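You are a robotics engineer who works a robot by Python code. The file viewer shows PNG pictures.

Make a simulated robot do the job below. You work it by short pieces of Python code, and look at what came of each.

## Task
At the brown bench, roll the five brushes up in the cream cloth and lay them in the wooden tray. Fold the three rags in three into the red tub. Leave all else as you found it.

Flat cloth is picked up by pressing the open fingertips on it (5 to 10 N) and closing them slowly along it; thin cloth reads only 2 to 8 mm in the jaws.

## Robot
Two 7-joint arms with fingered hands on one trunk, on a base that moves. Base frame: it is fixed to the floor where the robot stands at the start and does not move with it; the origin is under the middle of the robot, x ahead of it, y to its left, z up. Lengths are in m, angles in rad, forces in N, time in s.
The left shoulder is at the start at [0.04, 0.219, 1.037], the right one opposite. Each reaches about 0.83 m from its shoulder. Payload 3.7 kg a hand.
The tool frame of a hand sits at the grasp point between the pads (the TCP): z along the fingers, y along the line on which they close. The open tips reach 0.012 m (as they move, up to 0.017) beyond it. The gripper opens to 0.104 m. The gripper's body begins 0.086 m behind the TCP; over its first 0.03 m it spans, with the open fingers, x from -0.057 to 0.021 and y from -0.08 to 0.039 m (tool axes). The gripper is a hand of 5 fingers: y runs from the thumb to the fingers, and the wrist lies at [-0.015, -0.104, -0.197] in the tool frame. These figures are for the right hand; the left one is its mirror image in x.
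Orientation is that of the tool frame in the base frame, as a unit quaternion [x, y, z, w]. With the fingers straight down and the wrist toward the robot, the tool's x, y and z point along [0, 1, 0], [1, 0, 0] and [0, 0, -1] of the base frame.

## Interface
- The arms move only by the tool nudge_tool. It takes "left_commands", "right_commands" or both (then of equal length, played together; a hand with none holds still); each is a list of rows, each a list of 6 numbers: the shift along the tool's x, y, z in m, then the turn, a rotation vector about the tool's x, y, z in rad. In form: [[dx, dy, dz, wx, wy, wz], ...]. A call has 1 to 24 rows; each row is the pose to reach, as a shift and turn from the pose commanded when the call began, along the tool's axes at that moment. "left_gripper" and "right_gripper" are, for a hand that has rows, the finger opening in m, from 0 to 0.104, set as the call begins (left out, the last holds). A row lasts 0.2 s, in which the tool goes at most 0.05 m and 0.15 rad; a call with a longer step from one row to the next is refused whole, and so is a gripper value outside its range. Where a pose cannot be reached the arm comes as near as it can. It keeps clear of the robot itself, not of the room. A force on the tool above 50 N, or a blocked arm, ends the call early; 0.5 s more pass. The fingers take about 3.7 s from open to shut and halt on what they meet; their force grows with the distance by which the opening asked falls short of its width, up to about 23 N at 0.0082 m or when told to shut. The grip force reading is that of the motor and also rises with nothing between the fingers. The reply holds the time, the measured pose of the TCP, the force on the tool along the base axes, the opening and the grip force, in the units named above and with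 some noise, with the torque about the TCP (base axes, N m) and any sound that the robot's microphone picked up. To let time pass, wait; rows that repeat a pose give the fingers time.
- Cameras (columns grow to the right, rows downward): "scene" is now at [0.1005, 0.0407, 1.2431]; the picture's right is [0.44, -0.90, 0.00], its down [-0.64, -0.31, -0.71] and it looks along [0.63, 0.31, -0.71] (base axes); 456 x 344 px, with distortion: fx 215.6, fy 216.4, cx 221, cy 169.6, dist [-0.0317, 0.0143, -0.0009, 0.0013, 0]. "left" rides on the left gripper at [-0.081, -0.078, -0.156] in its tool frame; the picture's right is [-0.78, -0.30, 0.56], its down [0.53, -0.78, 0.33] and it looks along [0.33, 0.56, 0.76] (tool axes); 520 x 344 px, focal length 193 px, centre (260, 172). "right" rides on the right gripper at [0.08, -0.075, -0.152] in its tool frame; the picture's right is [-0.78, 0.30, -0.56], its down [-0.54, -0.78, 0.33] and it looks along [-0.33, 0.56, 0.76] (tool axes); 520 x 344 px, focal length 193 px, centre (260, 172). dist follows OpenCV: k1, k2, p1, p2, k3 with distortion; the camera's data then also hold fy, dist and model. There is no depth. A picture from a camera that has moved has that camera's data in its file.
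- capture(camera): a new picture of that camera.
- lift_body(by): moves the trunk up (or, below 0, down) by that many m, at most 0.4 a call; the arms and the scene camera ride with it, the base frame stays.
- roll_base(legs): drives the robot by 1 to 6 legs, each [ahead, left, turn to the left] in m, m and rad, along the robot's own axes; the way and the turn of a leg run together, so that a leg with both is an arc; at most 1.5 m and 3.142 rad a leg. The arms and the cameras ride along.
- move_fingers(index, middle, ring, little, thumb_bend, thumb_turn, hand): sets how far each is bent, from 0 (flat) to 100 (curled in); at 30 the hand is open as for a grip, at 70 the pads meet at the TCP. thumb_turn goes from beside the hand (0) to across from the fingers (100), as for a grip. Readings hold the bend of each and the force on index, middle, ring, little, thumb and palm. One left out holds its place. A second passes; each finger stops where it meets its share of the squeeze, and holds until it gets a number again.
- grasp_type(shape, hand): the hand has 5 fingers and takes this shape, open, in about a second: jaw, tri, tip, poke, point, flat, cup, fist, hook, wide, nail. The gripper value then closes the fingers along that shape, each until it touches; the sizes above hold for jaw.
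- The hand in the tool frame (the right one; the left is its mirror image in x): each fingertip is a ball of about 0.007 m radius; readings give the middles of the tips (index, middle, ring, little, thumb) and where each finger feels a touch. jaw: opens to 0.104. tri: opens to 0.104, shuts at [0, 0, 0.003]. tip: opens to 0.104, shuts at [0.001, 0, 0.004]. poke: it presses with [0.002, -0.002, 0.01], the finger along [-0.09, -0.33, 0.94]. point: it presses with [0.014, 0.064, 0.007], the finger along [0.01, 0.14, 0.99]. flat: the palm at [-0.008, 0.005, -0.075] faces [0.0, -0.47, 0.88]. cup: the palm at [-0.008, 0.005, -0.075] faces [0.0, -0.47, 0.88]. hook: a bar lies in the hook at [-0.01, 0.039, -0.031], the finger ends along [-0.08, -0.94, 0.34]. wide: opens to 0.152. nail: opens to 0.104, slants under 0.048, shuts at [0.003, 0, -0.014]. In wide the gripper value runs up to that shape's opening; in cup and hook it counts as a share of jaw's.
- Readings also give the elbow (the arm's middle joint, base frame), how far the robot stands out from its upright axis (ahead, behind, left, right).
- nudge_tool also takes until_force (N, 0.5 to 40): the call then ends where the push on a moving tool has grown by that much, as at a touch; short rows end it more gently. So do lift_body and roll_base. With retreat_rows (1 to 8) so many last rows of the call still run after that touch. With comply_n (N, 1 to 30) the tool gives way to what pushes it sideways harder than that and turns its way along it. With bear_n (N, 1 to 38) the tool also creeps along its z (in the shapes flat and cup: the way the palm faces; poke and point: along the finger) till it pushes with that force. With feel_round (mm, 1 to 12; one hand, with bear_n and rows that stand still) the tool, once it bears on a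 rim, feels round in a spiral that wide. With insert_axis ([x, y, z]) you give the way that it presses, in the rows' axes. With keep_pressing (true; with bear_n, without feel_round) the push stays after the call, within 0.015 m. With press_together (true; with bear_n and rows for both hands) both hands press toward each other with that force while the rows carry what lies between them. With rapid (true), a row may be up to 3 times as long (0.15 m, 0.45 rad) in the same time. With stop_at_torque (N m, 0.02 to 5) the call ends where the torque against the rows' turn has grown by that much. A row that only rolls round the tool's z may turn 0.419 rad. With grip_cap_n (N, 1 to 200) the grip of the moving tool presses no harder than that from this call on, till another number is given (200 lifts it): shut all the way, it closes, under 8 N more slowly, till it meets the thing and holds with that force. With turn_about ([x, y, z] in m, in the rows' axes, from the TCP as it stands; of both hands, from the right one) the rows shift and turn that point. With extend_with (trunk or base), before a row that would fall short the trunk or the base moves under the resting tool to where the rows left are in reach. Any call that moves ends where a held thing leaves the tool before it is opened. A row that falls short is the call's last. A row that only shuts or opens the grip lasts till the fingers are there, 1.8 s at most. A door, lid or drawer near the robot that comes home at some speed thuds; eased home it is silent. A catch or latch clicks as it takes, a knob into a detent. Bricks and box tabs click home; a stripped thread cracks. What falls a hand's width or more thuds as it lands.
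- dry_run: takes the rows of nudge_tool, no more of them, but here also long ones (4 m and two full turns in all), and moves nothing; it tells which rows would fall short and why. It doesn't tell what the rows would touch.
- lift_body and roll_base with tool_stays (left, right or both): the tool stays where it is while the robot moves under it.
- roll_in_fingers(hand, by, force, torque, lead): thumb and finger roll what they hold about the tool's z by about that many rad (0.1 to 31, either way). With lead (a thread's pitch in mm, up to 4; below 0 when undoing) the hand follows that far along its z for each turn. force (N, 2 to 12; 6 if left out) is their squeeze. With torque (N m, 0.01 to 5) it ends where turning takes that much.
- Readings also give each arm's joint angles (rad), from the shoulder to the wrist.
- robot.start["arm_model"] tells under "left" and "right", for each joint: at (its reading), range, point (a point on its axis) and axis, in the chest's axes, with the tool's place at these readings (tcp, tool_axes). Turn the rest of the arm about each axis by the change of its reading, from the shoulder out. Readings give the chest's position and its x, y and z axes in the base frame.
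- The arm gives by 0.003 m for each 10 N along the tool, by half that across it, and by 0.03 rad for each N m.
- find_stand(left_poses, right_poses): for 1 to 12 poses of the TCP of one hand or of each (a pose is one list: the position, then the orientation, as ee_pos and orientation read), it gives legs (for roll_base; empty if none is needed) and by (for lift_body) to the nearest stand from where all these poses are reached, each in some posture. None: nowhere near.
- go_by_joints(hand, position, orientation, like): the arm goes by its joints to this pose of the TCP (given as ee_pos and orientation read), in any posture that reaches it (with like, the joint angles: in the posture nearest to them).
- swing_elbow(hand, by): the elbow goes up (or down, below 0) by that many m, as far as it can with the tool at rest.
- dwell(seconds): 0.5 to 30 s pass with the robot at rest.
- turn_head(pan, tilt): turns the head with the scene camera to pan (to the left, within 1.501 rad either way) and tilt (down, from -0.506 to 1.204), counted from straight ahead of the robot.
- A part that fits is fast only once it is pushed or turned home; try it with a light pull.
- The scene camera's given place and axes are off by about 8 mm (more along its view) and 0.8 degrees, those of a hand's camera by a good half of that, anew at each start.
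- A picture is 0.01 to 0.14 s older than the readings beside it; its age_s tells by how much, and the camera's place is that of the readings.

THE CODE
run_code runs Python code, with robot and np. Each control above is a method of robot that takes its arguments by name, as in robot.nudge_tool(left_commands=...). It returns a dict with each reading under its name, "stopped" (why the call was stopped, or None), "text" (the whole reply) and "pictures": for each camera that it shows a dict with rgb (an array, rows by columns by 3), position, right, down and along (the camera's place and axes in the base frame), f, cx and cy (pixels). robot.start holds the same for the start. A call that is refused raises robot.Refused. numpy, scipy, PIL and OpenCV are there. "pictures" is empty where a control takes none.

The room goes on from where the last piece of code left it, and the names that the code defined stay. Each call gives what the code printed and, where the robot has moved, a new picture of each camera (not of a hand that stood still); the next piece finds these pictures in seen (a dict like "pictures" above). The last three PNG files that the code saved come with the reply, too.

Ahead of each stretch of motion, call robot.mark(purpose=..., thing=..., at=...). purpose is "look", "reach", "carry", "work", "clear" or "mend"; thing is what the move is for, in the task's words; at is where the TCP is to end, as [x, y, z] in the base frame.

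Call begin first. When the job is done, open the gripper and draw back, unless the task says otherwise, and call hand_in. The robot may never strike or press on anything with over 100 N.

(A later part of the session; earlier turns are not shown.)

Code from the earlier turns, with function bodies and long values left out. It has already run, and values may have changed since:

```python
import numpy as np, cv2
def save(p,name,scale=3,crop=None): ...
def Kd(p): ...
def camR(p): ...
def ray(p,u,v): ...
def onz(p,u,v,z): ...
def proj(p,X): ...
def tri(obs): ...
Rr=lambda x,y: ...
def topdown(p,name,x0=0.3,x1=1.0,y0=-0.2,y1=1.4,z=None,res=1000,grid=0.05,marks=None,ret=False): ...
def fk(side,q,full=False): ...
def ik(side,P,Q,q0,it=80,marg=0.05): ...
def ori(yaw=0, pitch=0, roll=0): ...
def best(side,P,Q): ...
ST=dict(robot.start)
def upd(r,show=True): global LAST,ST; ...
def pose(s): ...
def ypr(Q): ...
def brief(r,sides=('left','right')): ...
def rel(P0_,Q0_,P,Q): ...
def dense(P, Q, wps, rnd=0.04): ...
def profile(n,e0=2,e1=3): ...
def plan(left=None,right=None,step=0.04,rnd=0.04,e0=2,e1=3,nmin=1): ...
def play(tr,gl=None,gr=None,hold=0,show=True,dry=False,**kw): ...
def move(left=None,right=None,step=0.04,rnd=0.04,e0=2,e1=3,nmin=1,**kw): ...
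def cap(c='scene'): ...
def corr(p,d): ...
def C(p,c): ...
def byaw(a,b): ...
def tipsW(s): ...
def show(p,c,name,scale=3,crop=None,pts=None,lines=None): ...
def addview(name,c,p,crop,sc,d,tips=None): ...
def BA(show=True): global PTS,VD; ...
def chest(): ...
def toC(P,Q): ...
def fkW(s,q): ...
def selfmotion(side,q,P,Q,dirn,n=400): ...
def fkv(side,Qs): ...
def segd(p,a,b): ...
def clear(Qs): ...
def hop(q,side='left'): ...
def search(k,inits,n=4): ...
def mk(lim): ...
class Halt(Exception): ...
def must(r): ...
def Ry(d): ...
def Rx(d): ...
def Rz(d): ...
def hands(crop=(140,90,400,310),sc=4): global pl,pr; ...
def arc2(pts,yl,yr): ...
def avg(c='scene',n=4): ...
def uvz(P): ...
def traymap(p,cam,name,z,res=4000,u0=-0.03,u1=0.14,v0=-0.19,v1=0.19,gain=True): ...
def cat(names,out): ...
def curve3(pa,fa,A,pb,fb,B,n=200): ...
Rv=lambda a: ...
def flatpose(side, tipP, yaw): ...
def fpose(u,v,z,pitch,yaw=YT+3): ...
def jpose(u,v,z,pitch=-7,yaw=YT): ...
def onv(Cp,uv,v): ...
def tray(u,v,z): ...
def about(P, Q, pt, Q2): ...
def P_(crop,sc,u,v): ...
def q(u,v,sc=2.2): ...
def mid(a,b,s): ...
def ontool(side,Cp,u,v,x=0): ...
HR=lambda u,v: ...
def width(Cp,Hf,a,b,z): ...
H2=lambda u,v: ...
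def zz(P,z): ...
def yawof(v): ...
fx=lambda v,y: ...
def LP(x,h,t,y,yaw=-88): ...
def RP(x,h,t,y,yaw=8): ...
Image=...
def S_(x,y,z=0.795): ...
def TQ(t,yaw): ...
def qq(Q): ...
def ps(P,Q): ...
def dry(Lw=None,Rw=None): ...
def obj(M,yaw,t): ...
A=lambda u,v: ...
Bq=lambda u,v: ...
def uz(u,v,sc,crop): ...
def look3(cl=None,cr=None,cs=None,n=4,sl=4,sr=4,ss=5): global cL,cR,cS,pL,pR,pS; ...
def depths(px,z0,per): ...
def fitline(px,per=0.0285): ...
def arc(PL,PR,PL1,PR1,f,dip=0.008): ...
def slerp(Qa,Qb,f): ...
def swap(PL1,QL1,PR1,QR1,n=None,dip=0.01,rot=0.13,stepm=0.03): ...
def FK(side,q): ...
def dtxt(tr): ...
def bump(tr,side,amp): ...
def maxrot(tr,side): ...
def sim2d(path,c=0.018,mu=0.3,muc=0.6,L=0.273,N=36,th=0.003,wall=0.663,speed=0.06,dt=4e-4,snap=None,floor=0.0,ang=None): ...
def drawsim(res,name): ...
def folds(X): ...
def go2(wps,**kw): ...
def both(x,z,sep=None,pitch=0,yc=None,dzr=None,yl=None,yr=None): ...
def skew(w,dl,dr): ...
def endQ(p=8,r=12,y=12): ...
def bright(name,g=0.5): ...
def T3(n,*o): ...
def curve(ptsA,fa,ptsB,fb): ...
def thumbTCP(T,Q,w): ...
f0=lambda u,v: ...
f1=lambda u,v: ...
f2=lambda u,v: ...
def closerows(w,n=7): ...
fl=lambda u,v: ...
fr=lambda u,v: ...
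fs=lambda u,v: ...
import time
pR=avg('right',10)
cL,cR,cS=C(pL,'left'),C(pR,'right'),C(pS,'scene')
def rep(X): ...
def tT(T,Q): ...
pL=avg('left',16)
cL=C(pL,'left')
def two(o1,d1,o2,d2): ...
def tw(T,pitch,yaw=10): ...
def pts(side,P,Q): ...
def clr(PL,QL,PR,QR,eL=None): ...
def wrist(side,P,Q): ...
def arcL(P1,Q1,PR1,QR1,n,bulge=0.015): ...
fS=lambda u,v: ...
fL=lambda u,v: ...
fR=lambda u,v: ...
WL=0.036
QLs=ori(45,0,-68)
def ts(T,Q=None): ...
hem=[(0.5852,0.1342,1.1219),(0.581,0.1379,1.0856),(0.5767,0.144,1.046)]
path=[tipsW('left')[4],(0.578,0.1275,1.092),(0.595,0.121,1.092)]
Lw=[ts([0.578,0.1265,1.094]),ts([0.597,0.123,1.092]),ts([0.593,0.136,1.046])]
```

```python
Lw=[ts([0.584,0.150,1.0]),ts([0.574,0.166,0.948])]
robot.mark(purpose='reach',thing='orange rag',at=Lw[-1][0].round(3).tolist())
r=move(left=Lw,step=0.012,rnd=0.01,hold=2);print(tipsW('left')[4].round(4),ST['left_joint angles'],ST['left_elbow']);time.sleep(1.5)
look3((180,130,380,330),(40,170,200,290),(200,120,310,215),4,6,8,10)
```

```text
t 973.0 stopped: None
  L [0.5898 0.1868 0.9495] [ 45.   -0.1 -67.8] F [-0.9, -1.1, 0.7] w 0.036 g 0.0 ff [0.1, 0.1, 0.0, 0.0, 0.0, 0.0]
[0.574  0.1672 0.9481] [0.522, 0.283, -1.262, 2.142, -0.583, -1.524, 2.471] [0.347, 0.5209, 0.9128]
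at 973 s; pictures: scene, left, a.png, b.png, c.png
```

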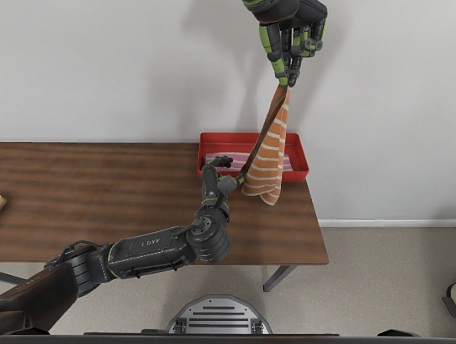

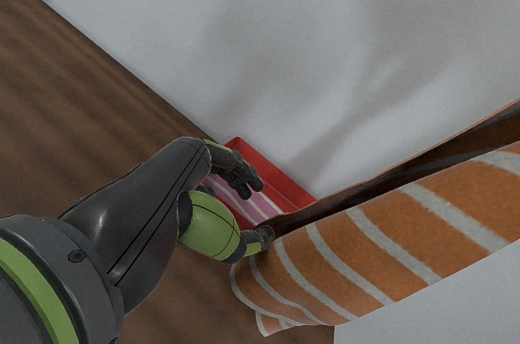

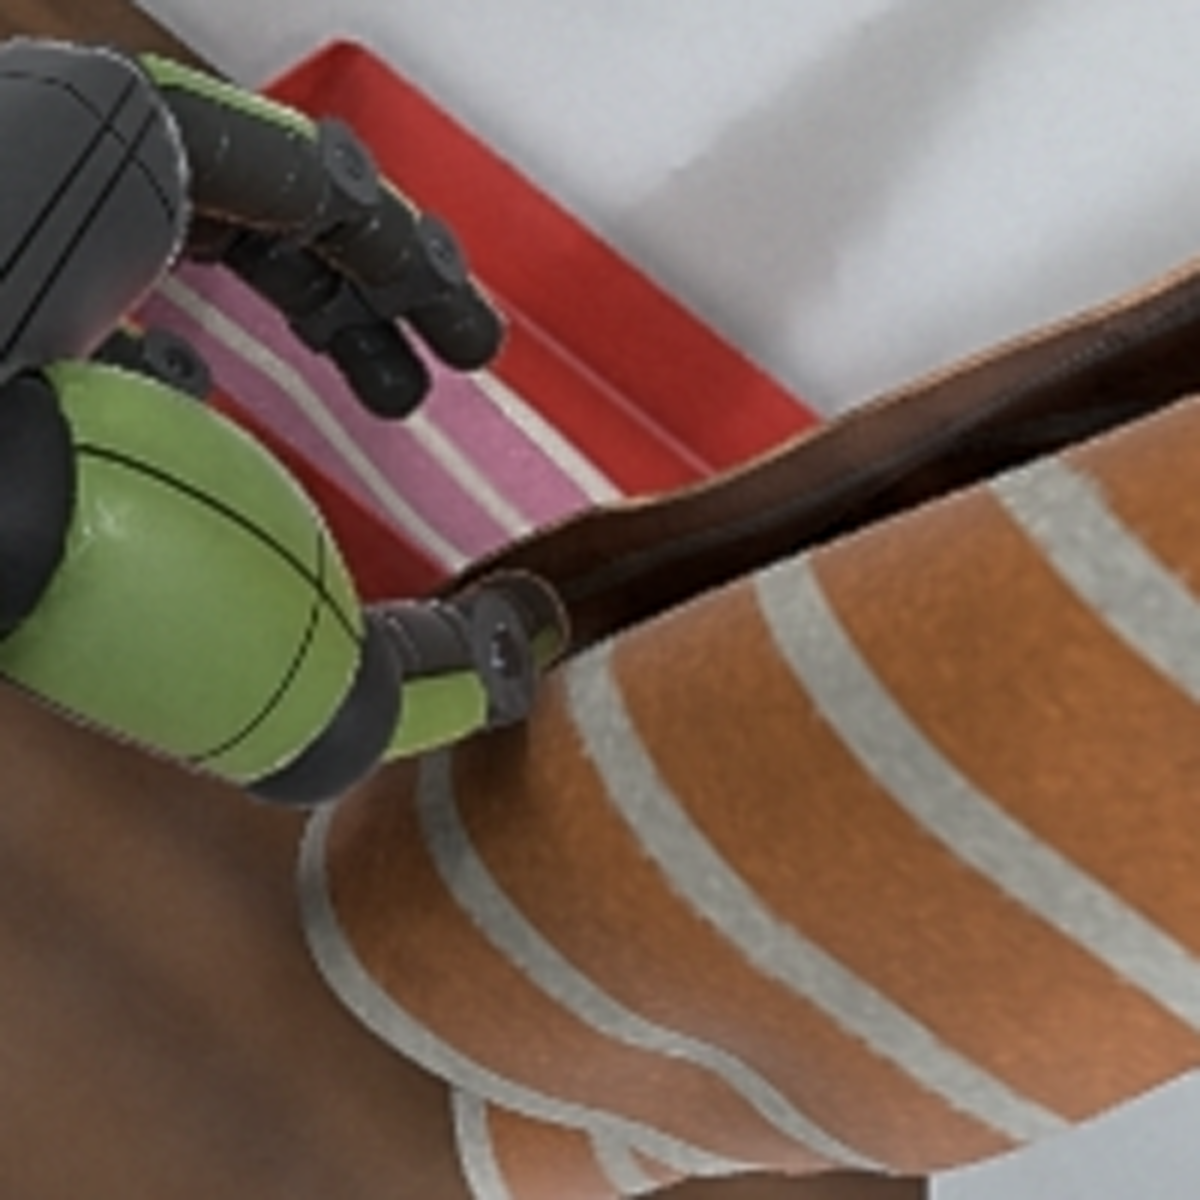

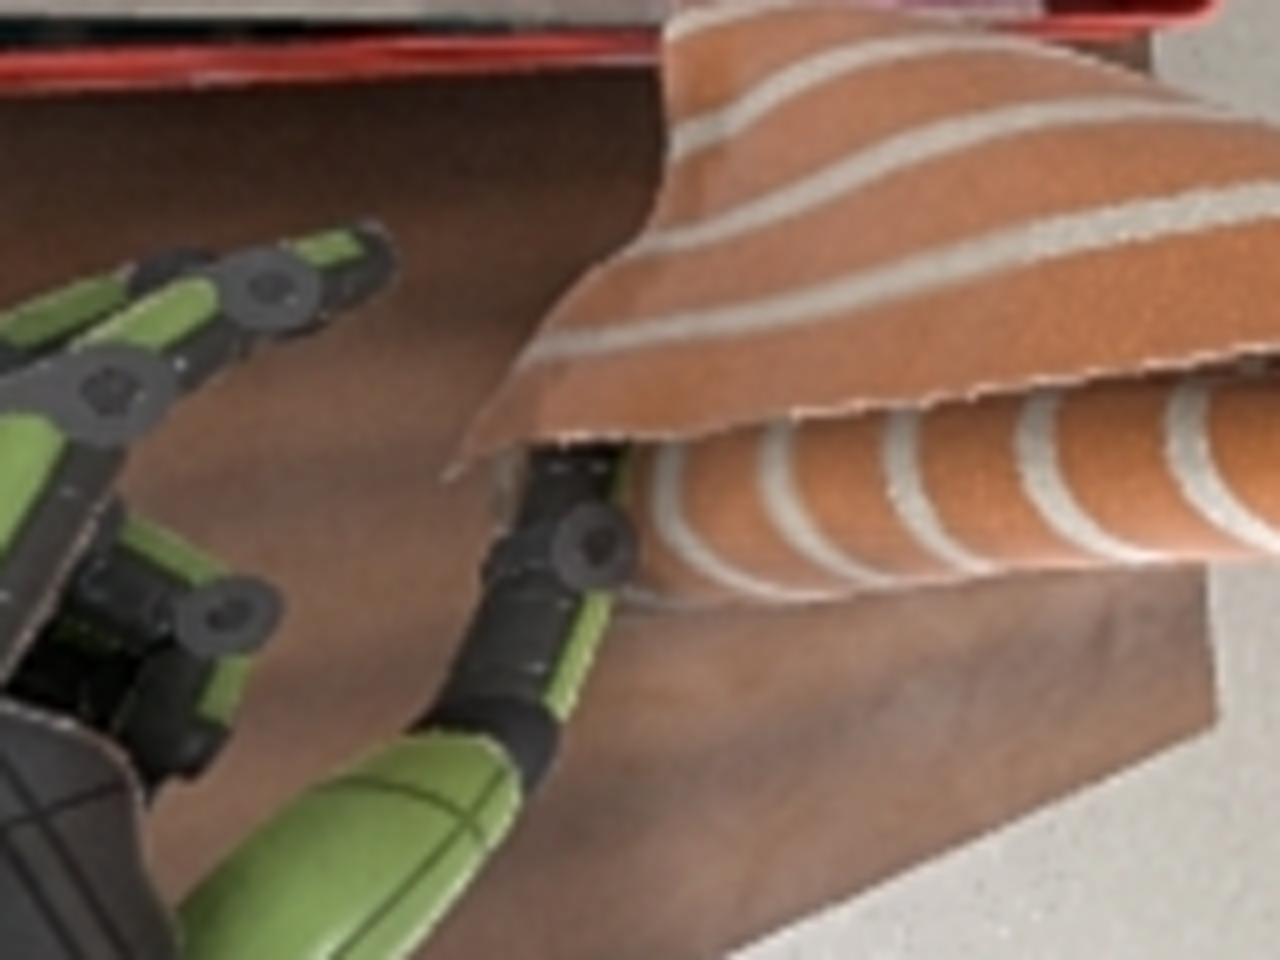

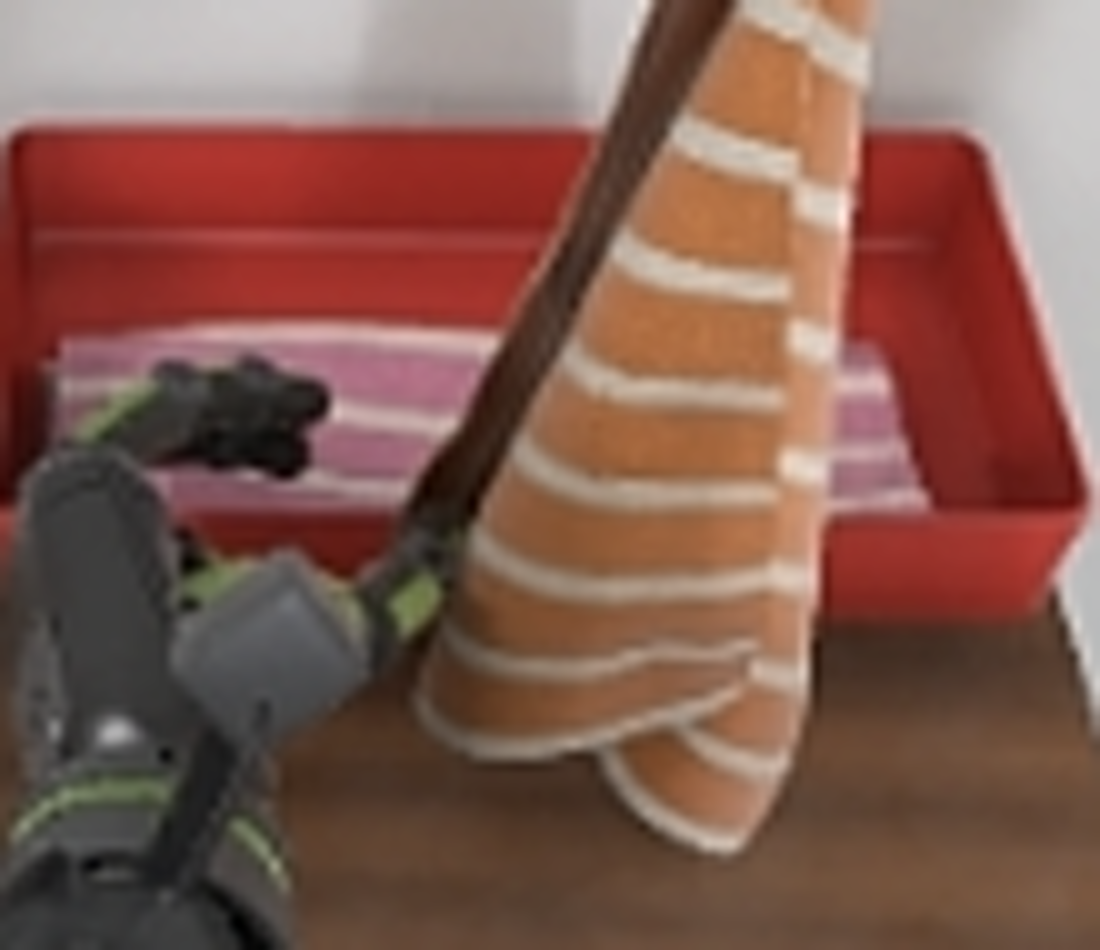

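```python
fR=lambda u,v:(cR,*uz(u,v,8,(40,170)))
fL=lambda u,v:(cL,*uz(u,v,6,(180,130)))
PRn=pose('right')[0]
def onsph(ob,c,R):
    o,d=ray(*ob);d=d/np.linalg.norm(d);b=d@(o-c);t=-b+np.sqrt(b*b-(o-c)@(o-c)+R*R);return o+t*d
Cn=onsph(fR(442,482),PRn,0.283);S9=onsph(fR(525,355),PRn,0.279);print(Cn.round(4),S9.round(4),np.linalg.norm(S9-Cn),onsph(fR(640,243),PRn,0.29).round(4))
Rh=[(442,482),(490,452),(540,440),(600,438),(680,436),(790,417),(900,405),(1050,383)]
curve([(440,592),(500,550),(600,505),(700,482),(820,425),(1000,345)],fL,Rh,fR)
T=tipsW('left');print(T[[4,0,1]].round(4))
show(pR,'right','b.png',12,(70,190,150,260),pts=[T[4],T[0],T[1]])
```

```text
[0.5628 0.1816 0.9115] [0.5844 0.1672 0.9111] 0.02597650955073731 [0.6036 0.1413 0.8967]
   (440, 592) [0.5712 0.1786 0.9485] 0.0 1.66
   (500, 550) [0.5722 0.1768 0.9627] 0.0 2.39
   (600, 505) [0.5724 0.1722 0.9814] 0.0001 3.42
   (700, 482) [0.5725 0.1659 0.9952] 0.0 4.26
   (820, 425) [0.5742 0.1613 1.0121] 0.0 4.92
   (1000, 345) [0.5755 0.1554 1.0339] 0.0 5.81
[[0.574  0.1672 0.9481]
 [0.6132 0.1995 0.9563]
 [0.6077 0.2044 0.9397]]
at 973 s; pictures: b.png
```

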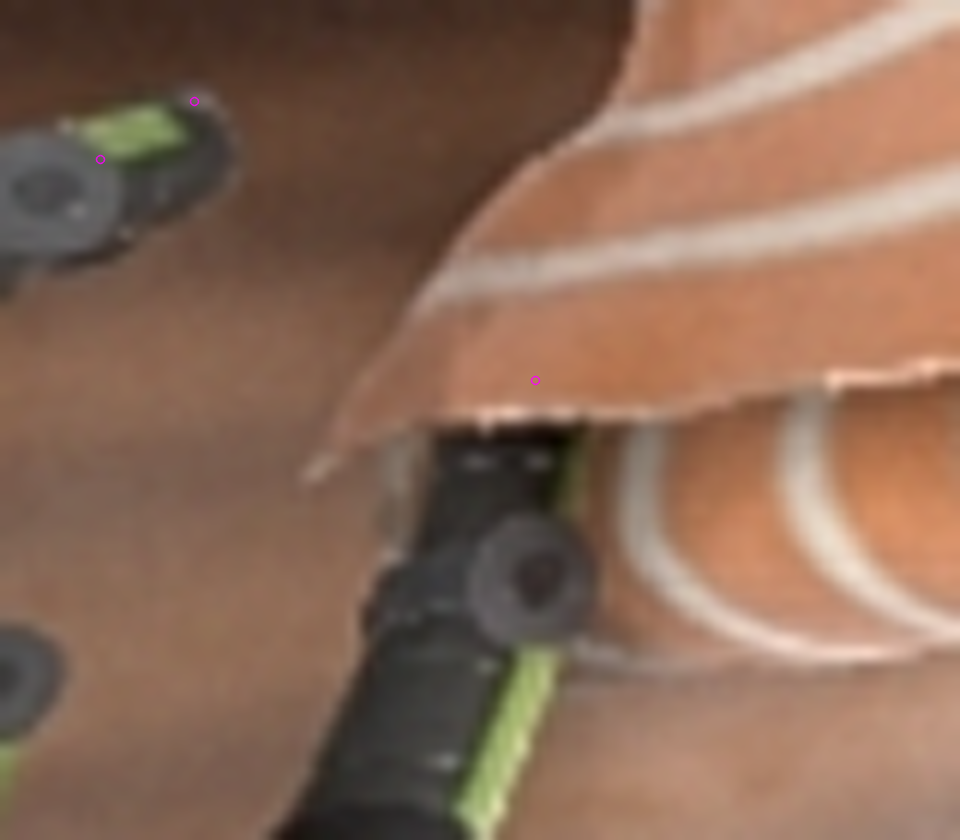

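```python
Lw=[ts([0.583,0.162,0.945]),ts([0.581,0.165,0.924])]
robot.mark(purpose='reach',thing='orange rag',at=Lw[-1][0].round(3).tolist())
r=move(left=Lw,step=0.007,rnd=0.005,hold=2);print(tipsW('left')[4].round(4));time.sleep(1.0)
look3((200,150,340,290),(70,190,150,260),(215,140,285,210),6,8,12,12)
T=tipsW('left');show(pR,'right','b.png',12,(70,190,150,260),pts=[T[4],T[0],T[1]])
```

```text
t 974.8 stopped: None
  L [0.5968 0.1855 0.9256] [ 45.1   0.2 -67.9] F [-0.9, -1.3, 0.7] w 0.036 g 0.1 ff [0.0, 0.0, 0.0, 0.1, 0.0, 0.0]
[0.5812 0.1658 0.9241]
at 975 s; pictures: scene, left, a.png, c.png, b.png
```

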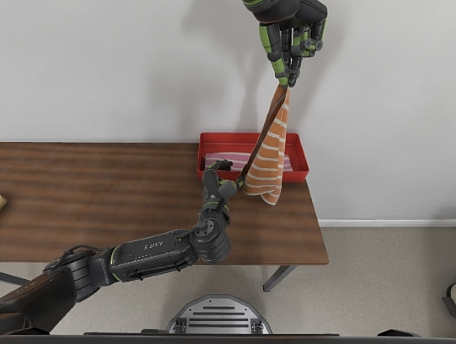

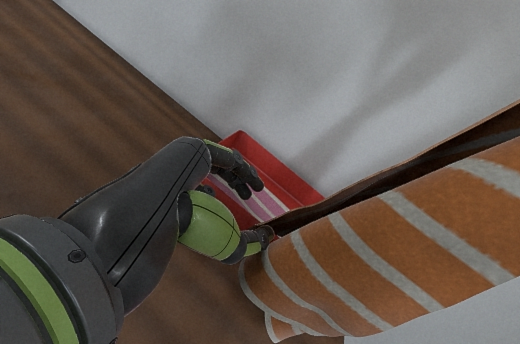

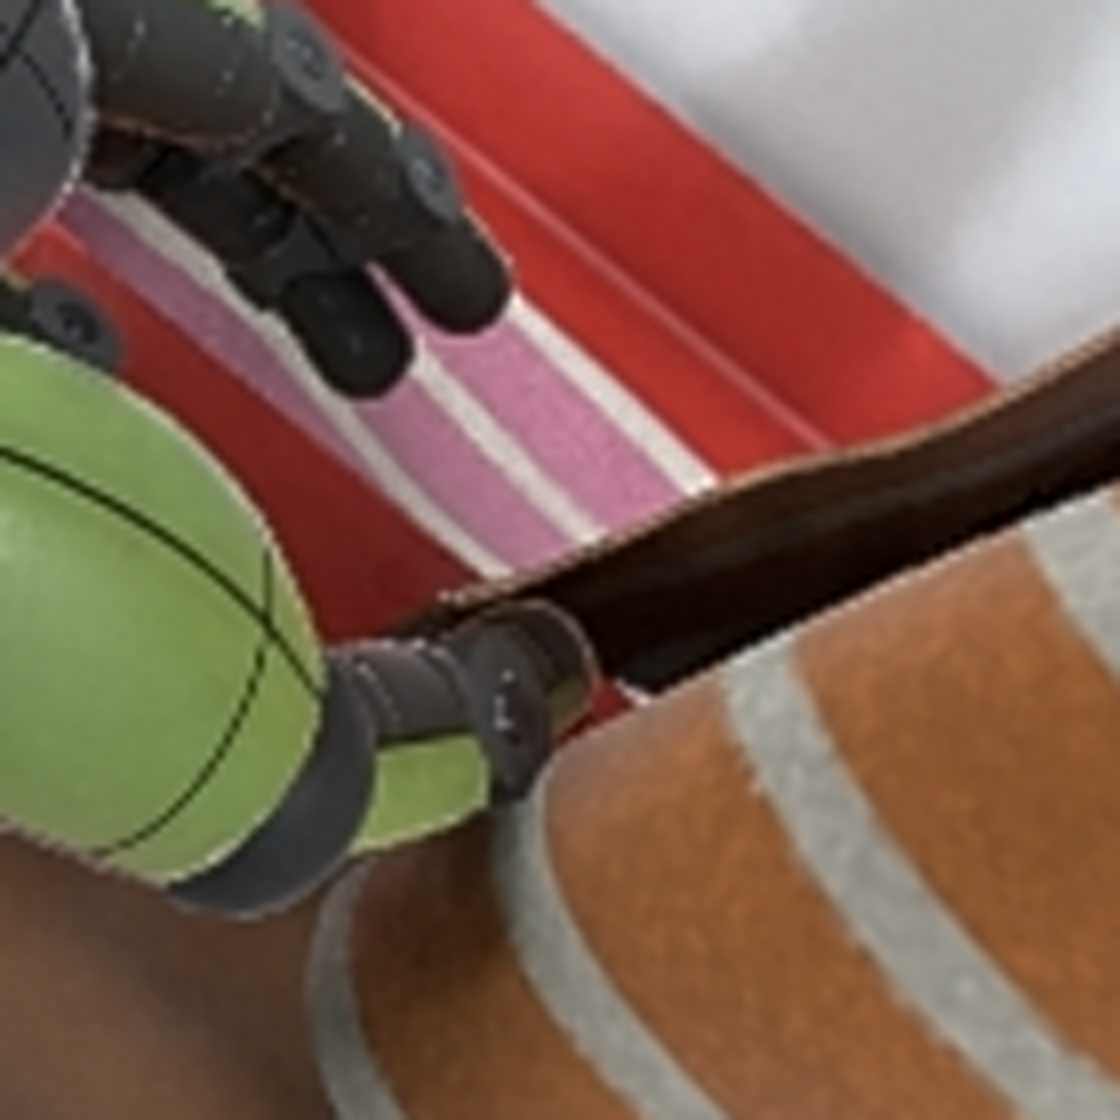

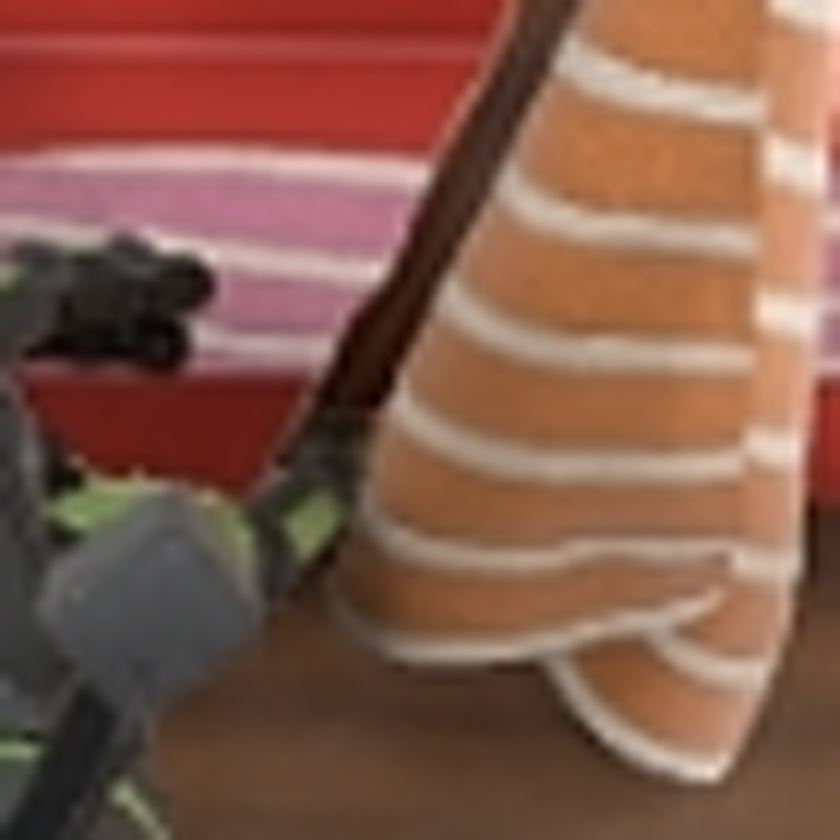

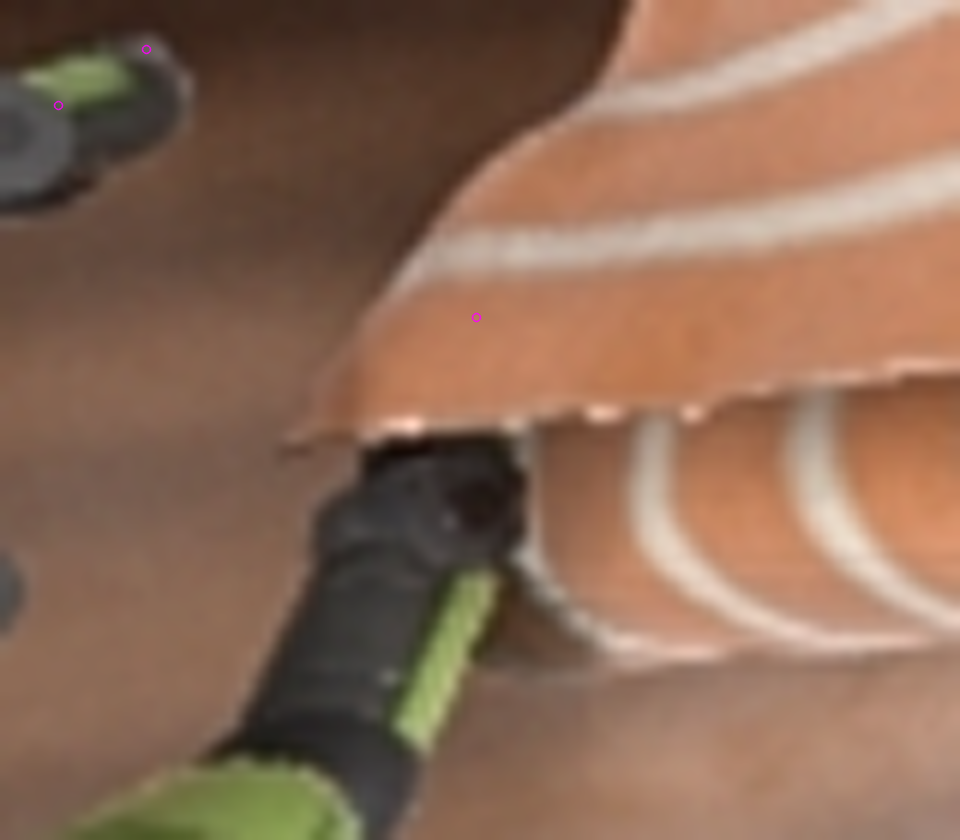

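```python
fR=lambda u,v:(cR,*uz(u,v,12,(70,190)))
fL=lambda u,v:(cL,*uz(u,v,8,(200,150)))
curve([(600,672),(625,665),(660,655),(720,630)],fL,[(280,455),(350,345),(420,255),(500,155),(590,90),(630,0)],fR)
curve([(345,645),(400,628),(450,600),(520,580),(600,545),(720,490)],fL,[(280,455),(340,437),(420,425),(520,418),(600,414),(700,410),(800,388),(950,365)],fR)
print(onsph(fR(280,455),PRn,0.283).round(4),onsph(fR(420,255),PRn,0.279).round(4))
pp=dict(pL);g=np.clip((pL['rgb'].astype(float)/255)**0.5*330,0,255).astype(np.uint8);pp['rgb']=g
im=cv2.resize(g[205:255,230:310],None,fx=15,fy=15,interpolation=cv2.INTER_CUBIC);Image.fromarray(im).save('a.png')
```

```text
(600, 672) [0.6058 0.1504 0.9069] 0.0 3.58
   (625, 665) [0.6076 0.1484 0.909 ] 0.0 3.81
   (660, 655) [0.6133 0.1442 0.9087] 0.0 4.35
   (720, 630) [0.6212 0.1399 0.9115] 0.0014 5.0
   (345, 645) [0.569  0.1845 0.9259] 0.0 0.44
   (400, 628) [0.57   0.1815 0.9325] 0.0 1.17
   (450, 600) [0.5707 0.1799 0.94  ] 0.0 1.62
   (520, 580) [0.571  0.1765 0.9484] 0.0 2.27
   (600, 545) [0.5713 0.1737 0.9588] 0.0 2.86
   (720, 490) [0.5716 0.1701 0.9732] 0.0 3.82
[0.567  0.1837 0.9116] [0.5896 0.1677 0.9112]
at 975 s; pictures: a.png
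```

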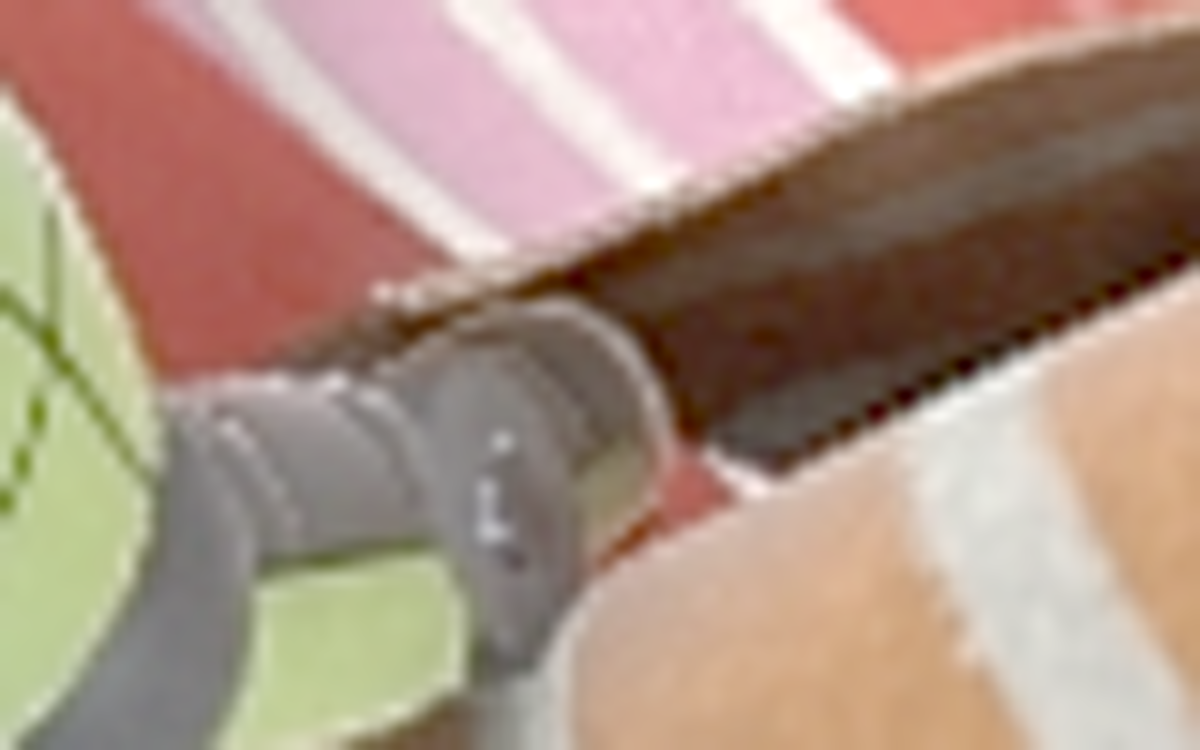

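```python
rows=[[-0.0015*min((i+1)/3,1),-0.0145*min((i+1)/5,1),0.001,0,0,0] for i in range(10)]
robot.mark(purpose='reach',thing='orange rag',at=[0.587,0.175,0.926])
r=upd(robot.nudge_tool(left_commands=rows,left_gripper=0.0,grip_cap_n=18))
look3((200,150,340,290),(70,180,160,260),(215,140,285,210),6,8,12,12)
print(np.linalg.norm(pose('left')[0]-pose('right')[0]))
PL1=np.array([0.62,0.262,1.15]);PR1=np.array([0.62,0.012,1.15])
for amp in (0,-20,-40):
    tr=bump(swap(PL1,ori(2),PR1,ori(0),dip=0.012,rot=0.075),'left',amp)
    print(amp,len(tr['left']),round(maxrot(tr,'left'),3),dtxt(tr))
```

```text
t 977.4 stopped: None
  L [0.5874 0.1738 0.9264] [ 44.9   0.4 -68.1] F [-0.9, -1.1, 0.8] w 0.0 g 5.9 ff [0.1, 0.0, 0.1, 0.0, 0.0, 0.1]
  R [0.5897 0.1145 1.1851] [-40.3   0.2 -22.1] F [0.4, 0.0, -0.3] w 0.0 g 17.7 ff [0.0, 0.0, 0.1, 0.0, 0.0, 0.0]
0.2654194228009699
0 21 0.075 every row is in reach
-20 21 0.114 every row is in reach
-40 21 0.164 every row is in reach
at 981 s; pictures: scene, left, a.png, b.png, c.png
```

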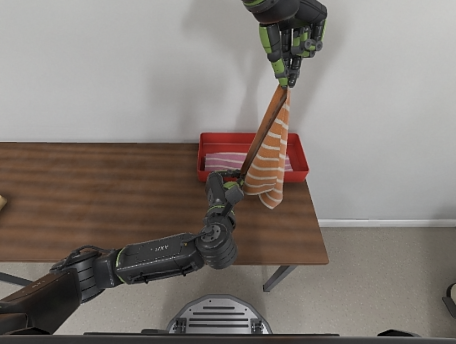

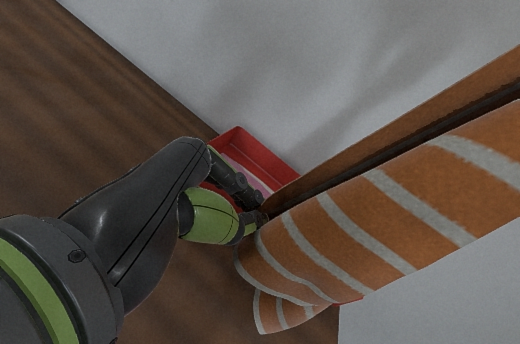

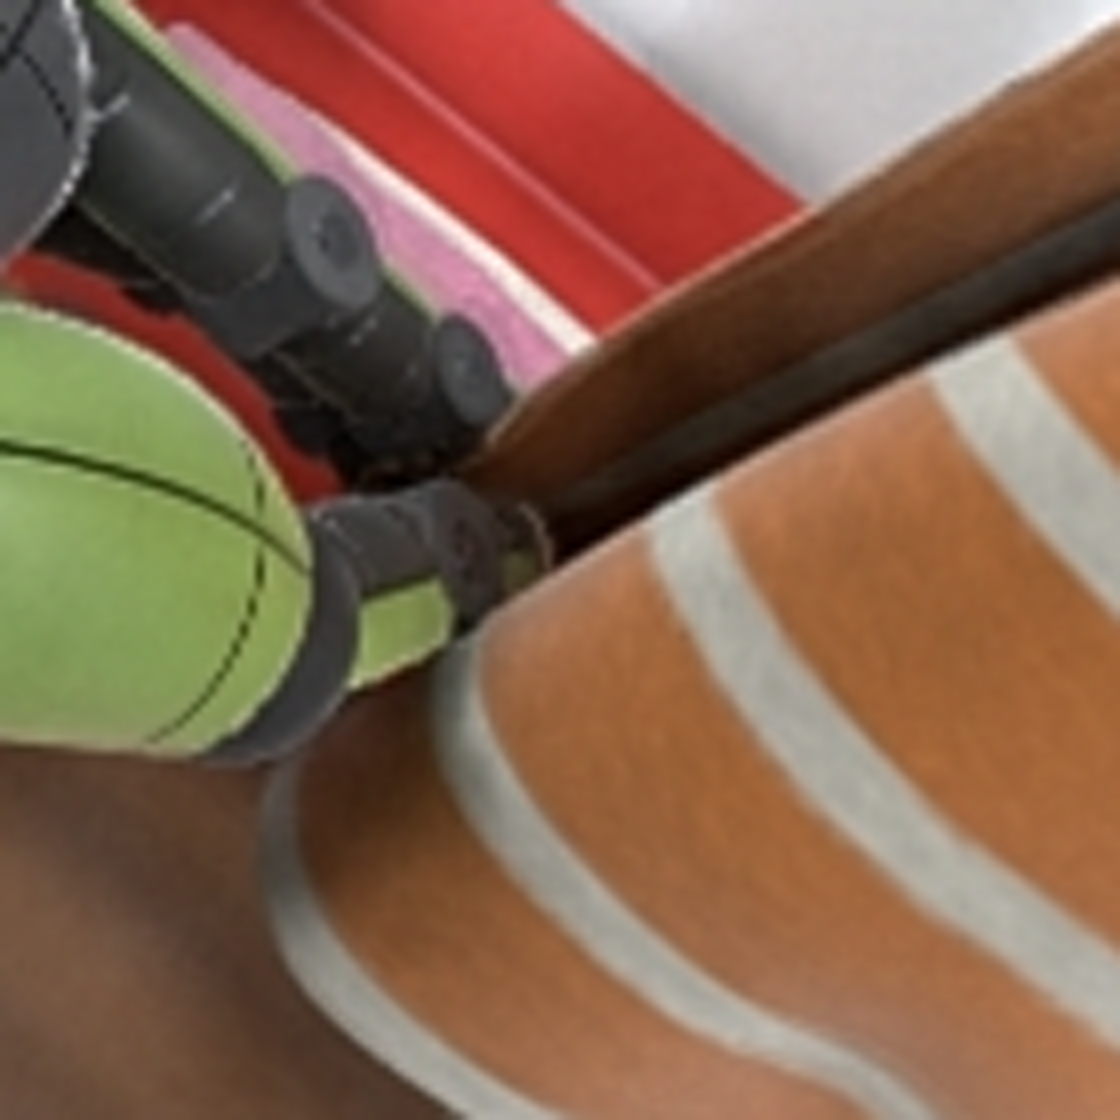

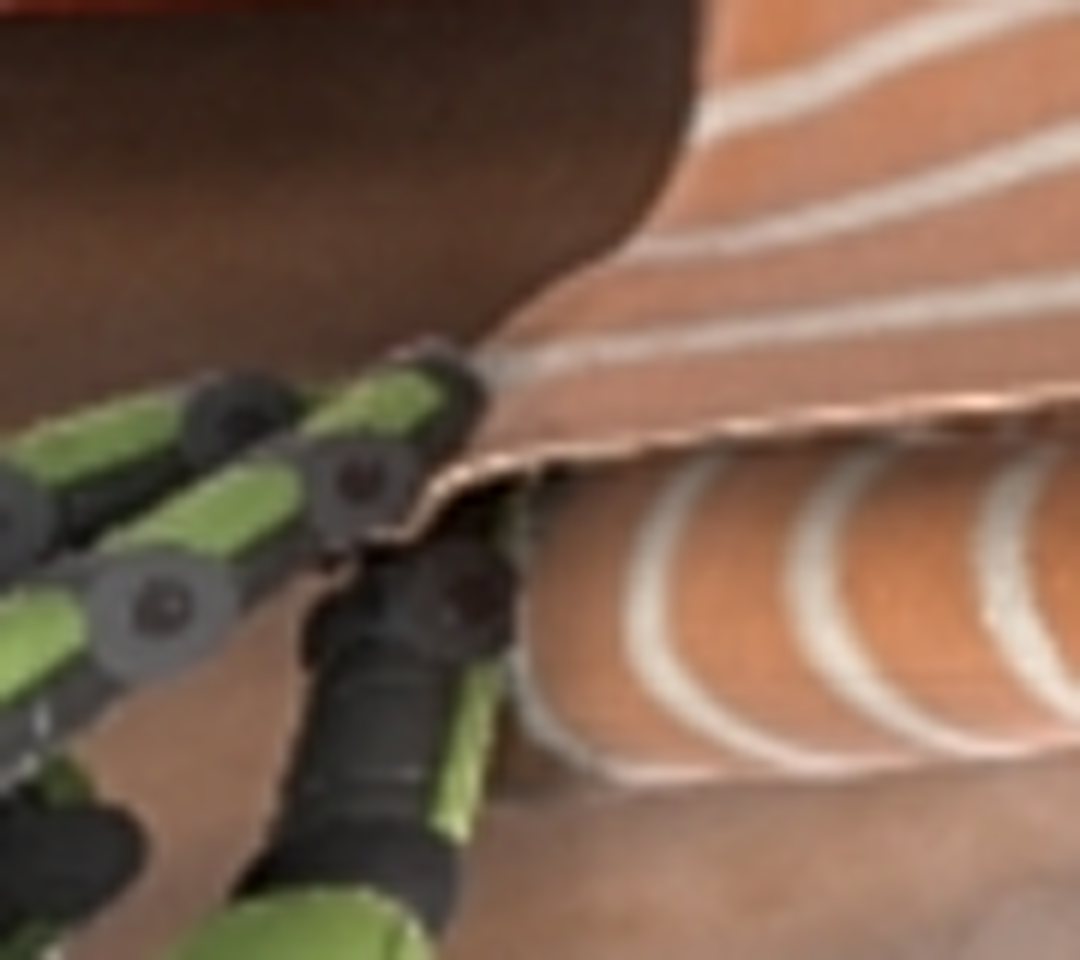

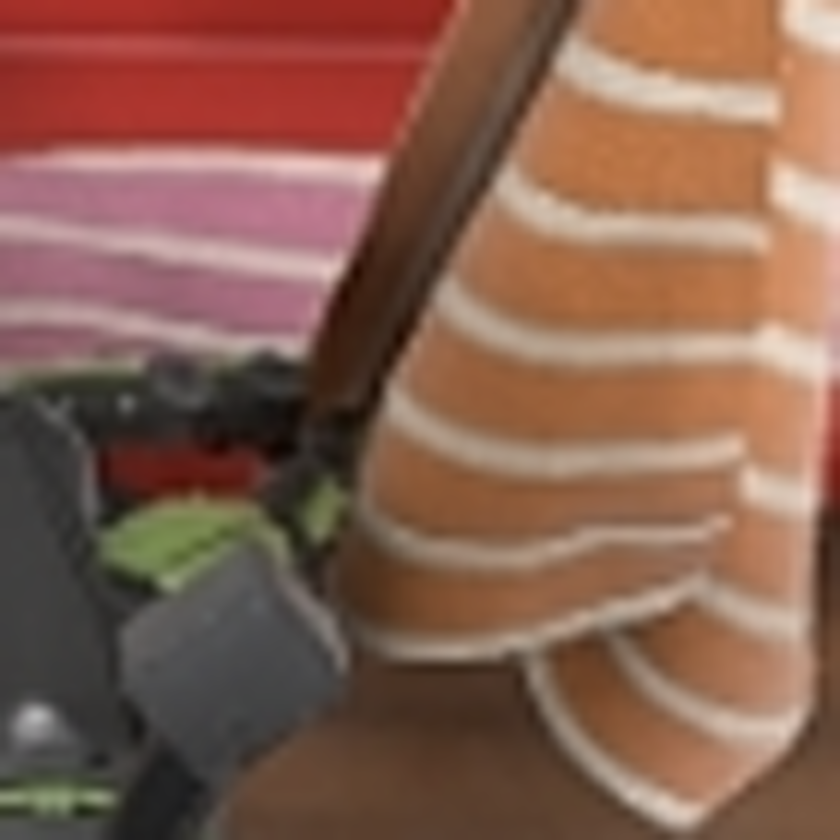

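```python
r=upd(robot.dwell(seconds=0.5))
assert ST['left_grasp_force']>10
PL1=np.array([0.615,0.256,1.155]);PR1=np.array([0.615,0.006,1.155])
tr=swap(PL1,ori(2),PR1,ori(0),dip=0.012,rot=0.07)
print([round(float(np.linalg.norm(a[0]-b[0])),3) for a,b in zip(tr['left'],tr['right'])],dtxt(tr))
robot.mark(purpose='work',thing='orange rag',at=PL1.tolist())
r=play(tr,hold=3);time.sleep(2)
look3((200,60,520,300),(0,20,320,300),(180,70,350,210),4,4,4,7)
```

```text
t 981.5 stopped: None
  L [0.5874 0.1738 0.9264] [ 45.1   0.2 -67.9] F [-0.9, -1.1, 1.0] w 0.0 g 17.2 ff [0.0, 0.0, 0.2, 0.0, 0.0, 0.0]
  R [0.5897 0.1145 1.185 ] [-40.3   0.2 -22.1] F [0.7, -0.2, -0.4] w 0.0 g 18.4 ff [0.0, 0.1, 0.1, 0.0, 0.0, 0.0]
[0.264, 0.263, 0.26, 0.258, 0.255, 0.253, 0.251, 0.25, 0.248, 0.247, 0.246, 0.245, 0.245, 0.245, 0.245, 0.245, 0.246, 0.246, 0.247, 0.248, 0.249, 0.25, 0.25] every row is in reach
t 989.3 stopped: None
  L [0.6142 0.257  1.1551] [ 2.1  0.1 -0.2] F [-0.2, 0.5, 0.6] w 0.0 g 17.7 ff [0.1, 0.1, 0.0, 0.0, 0.0, 0.0]
  R [0.6146 0.0058 1.155 ] [-0.1 -0.1  0.1] F [0.7, -0.8, 0.1] w 0.0 g 18.0 ff [0.1, 0.0, 0.1, 0.0, 0.1, 0.0]
at 989 s; pictures: scene, right, left, a.png, b.png, c.png
```

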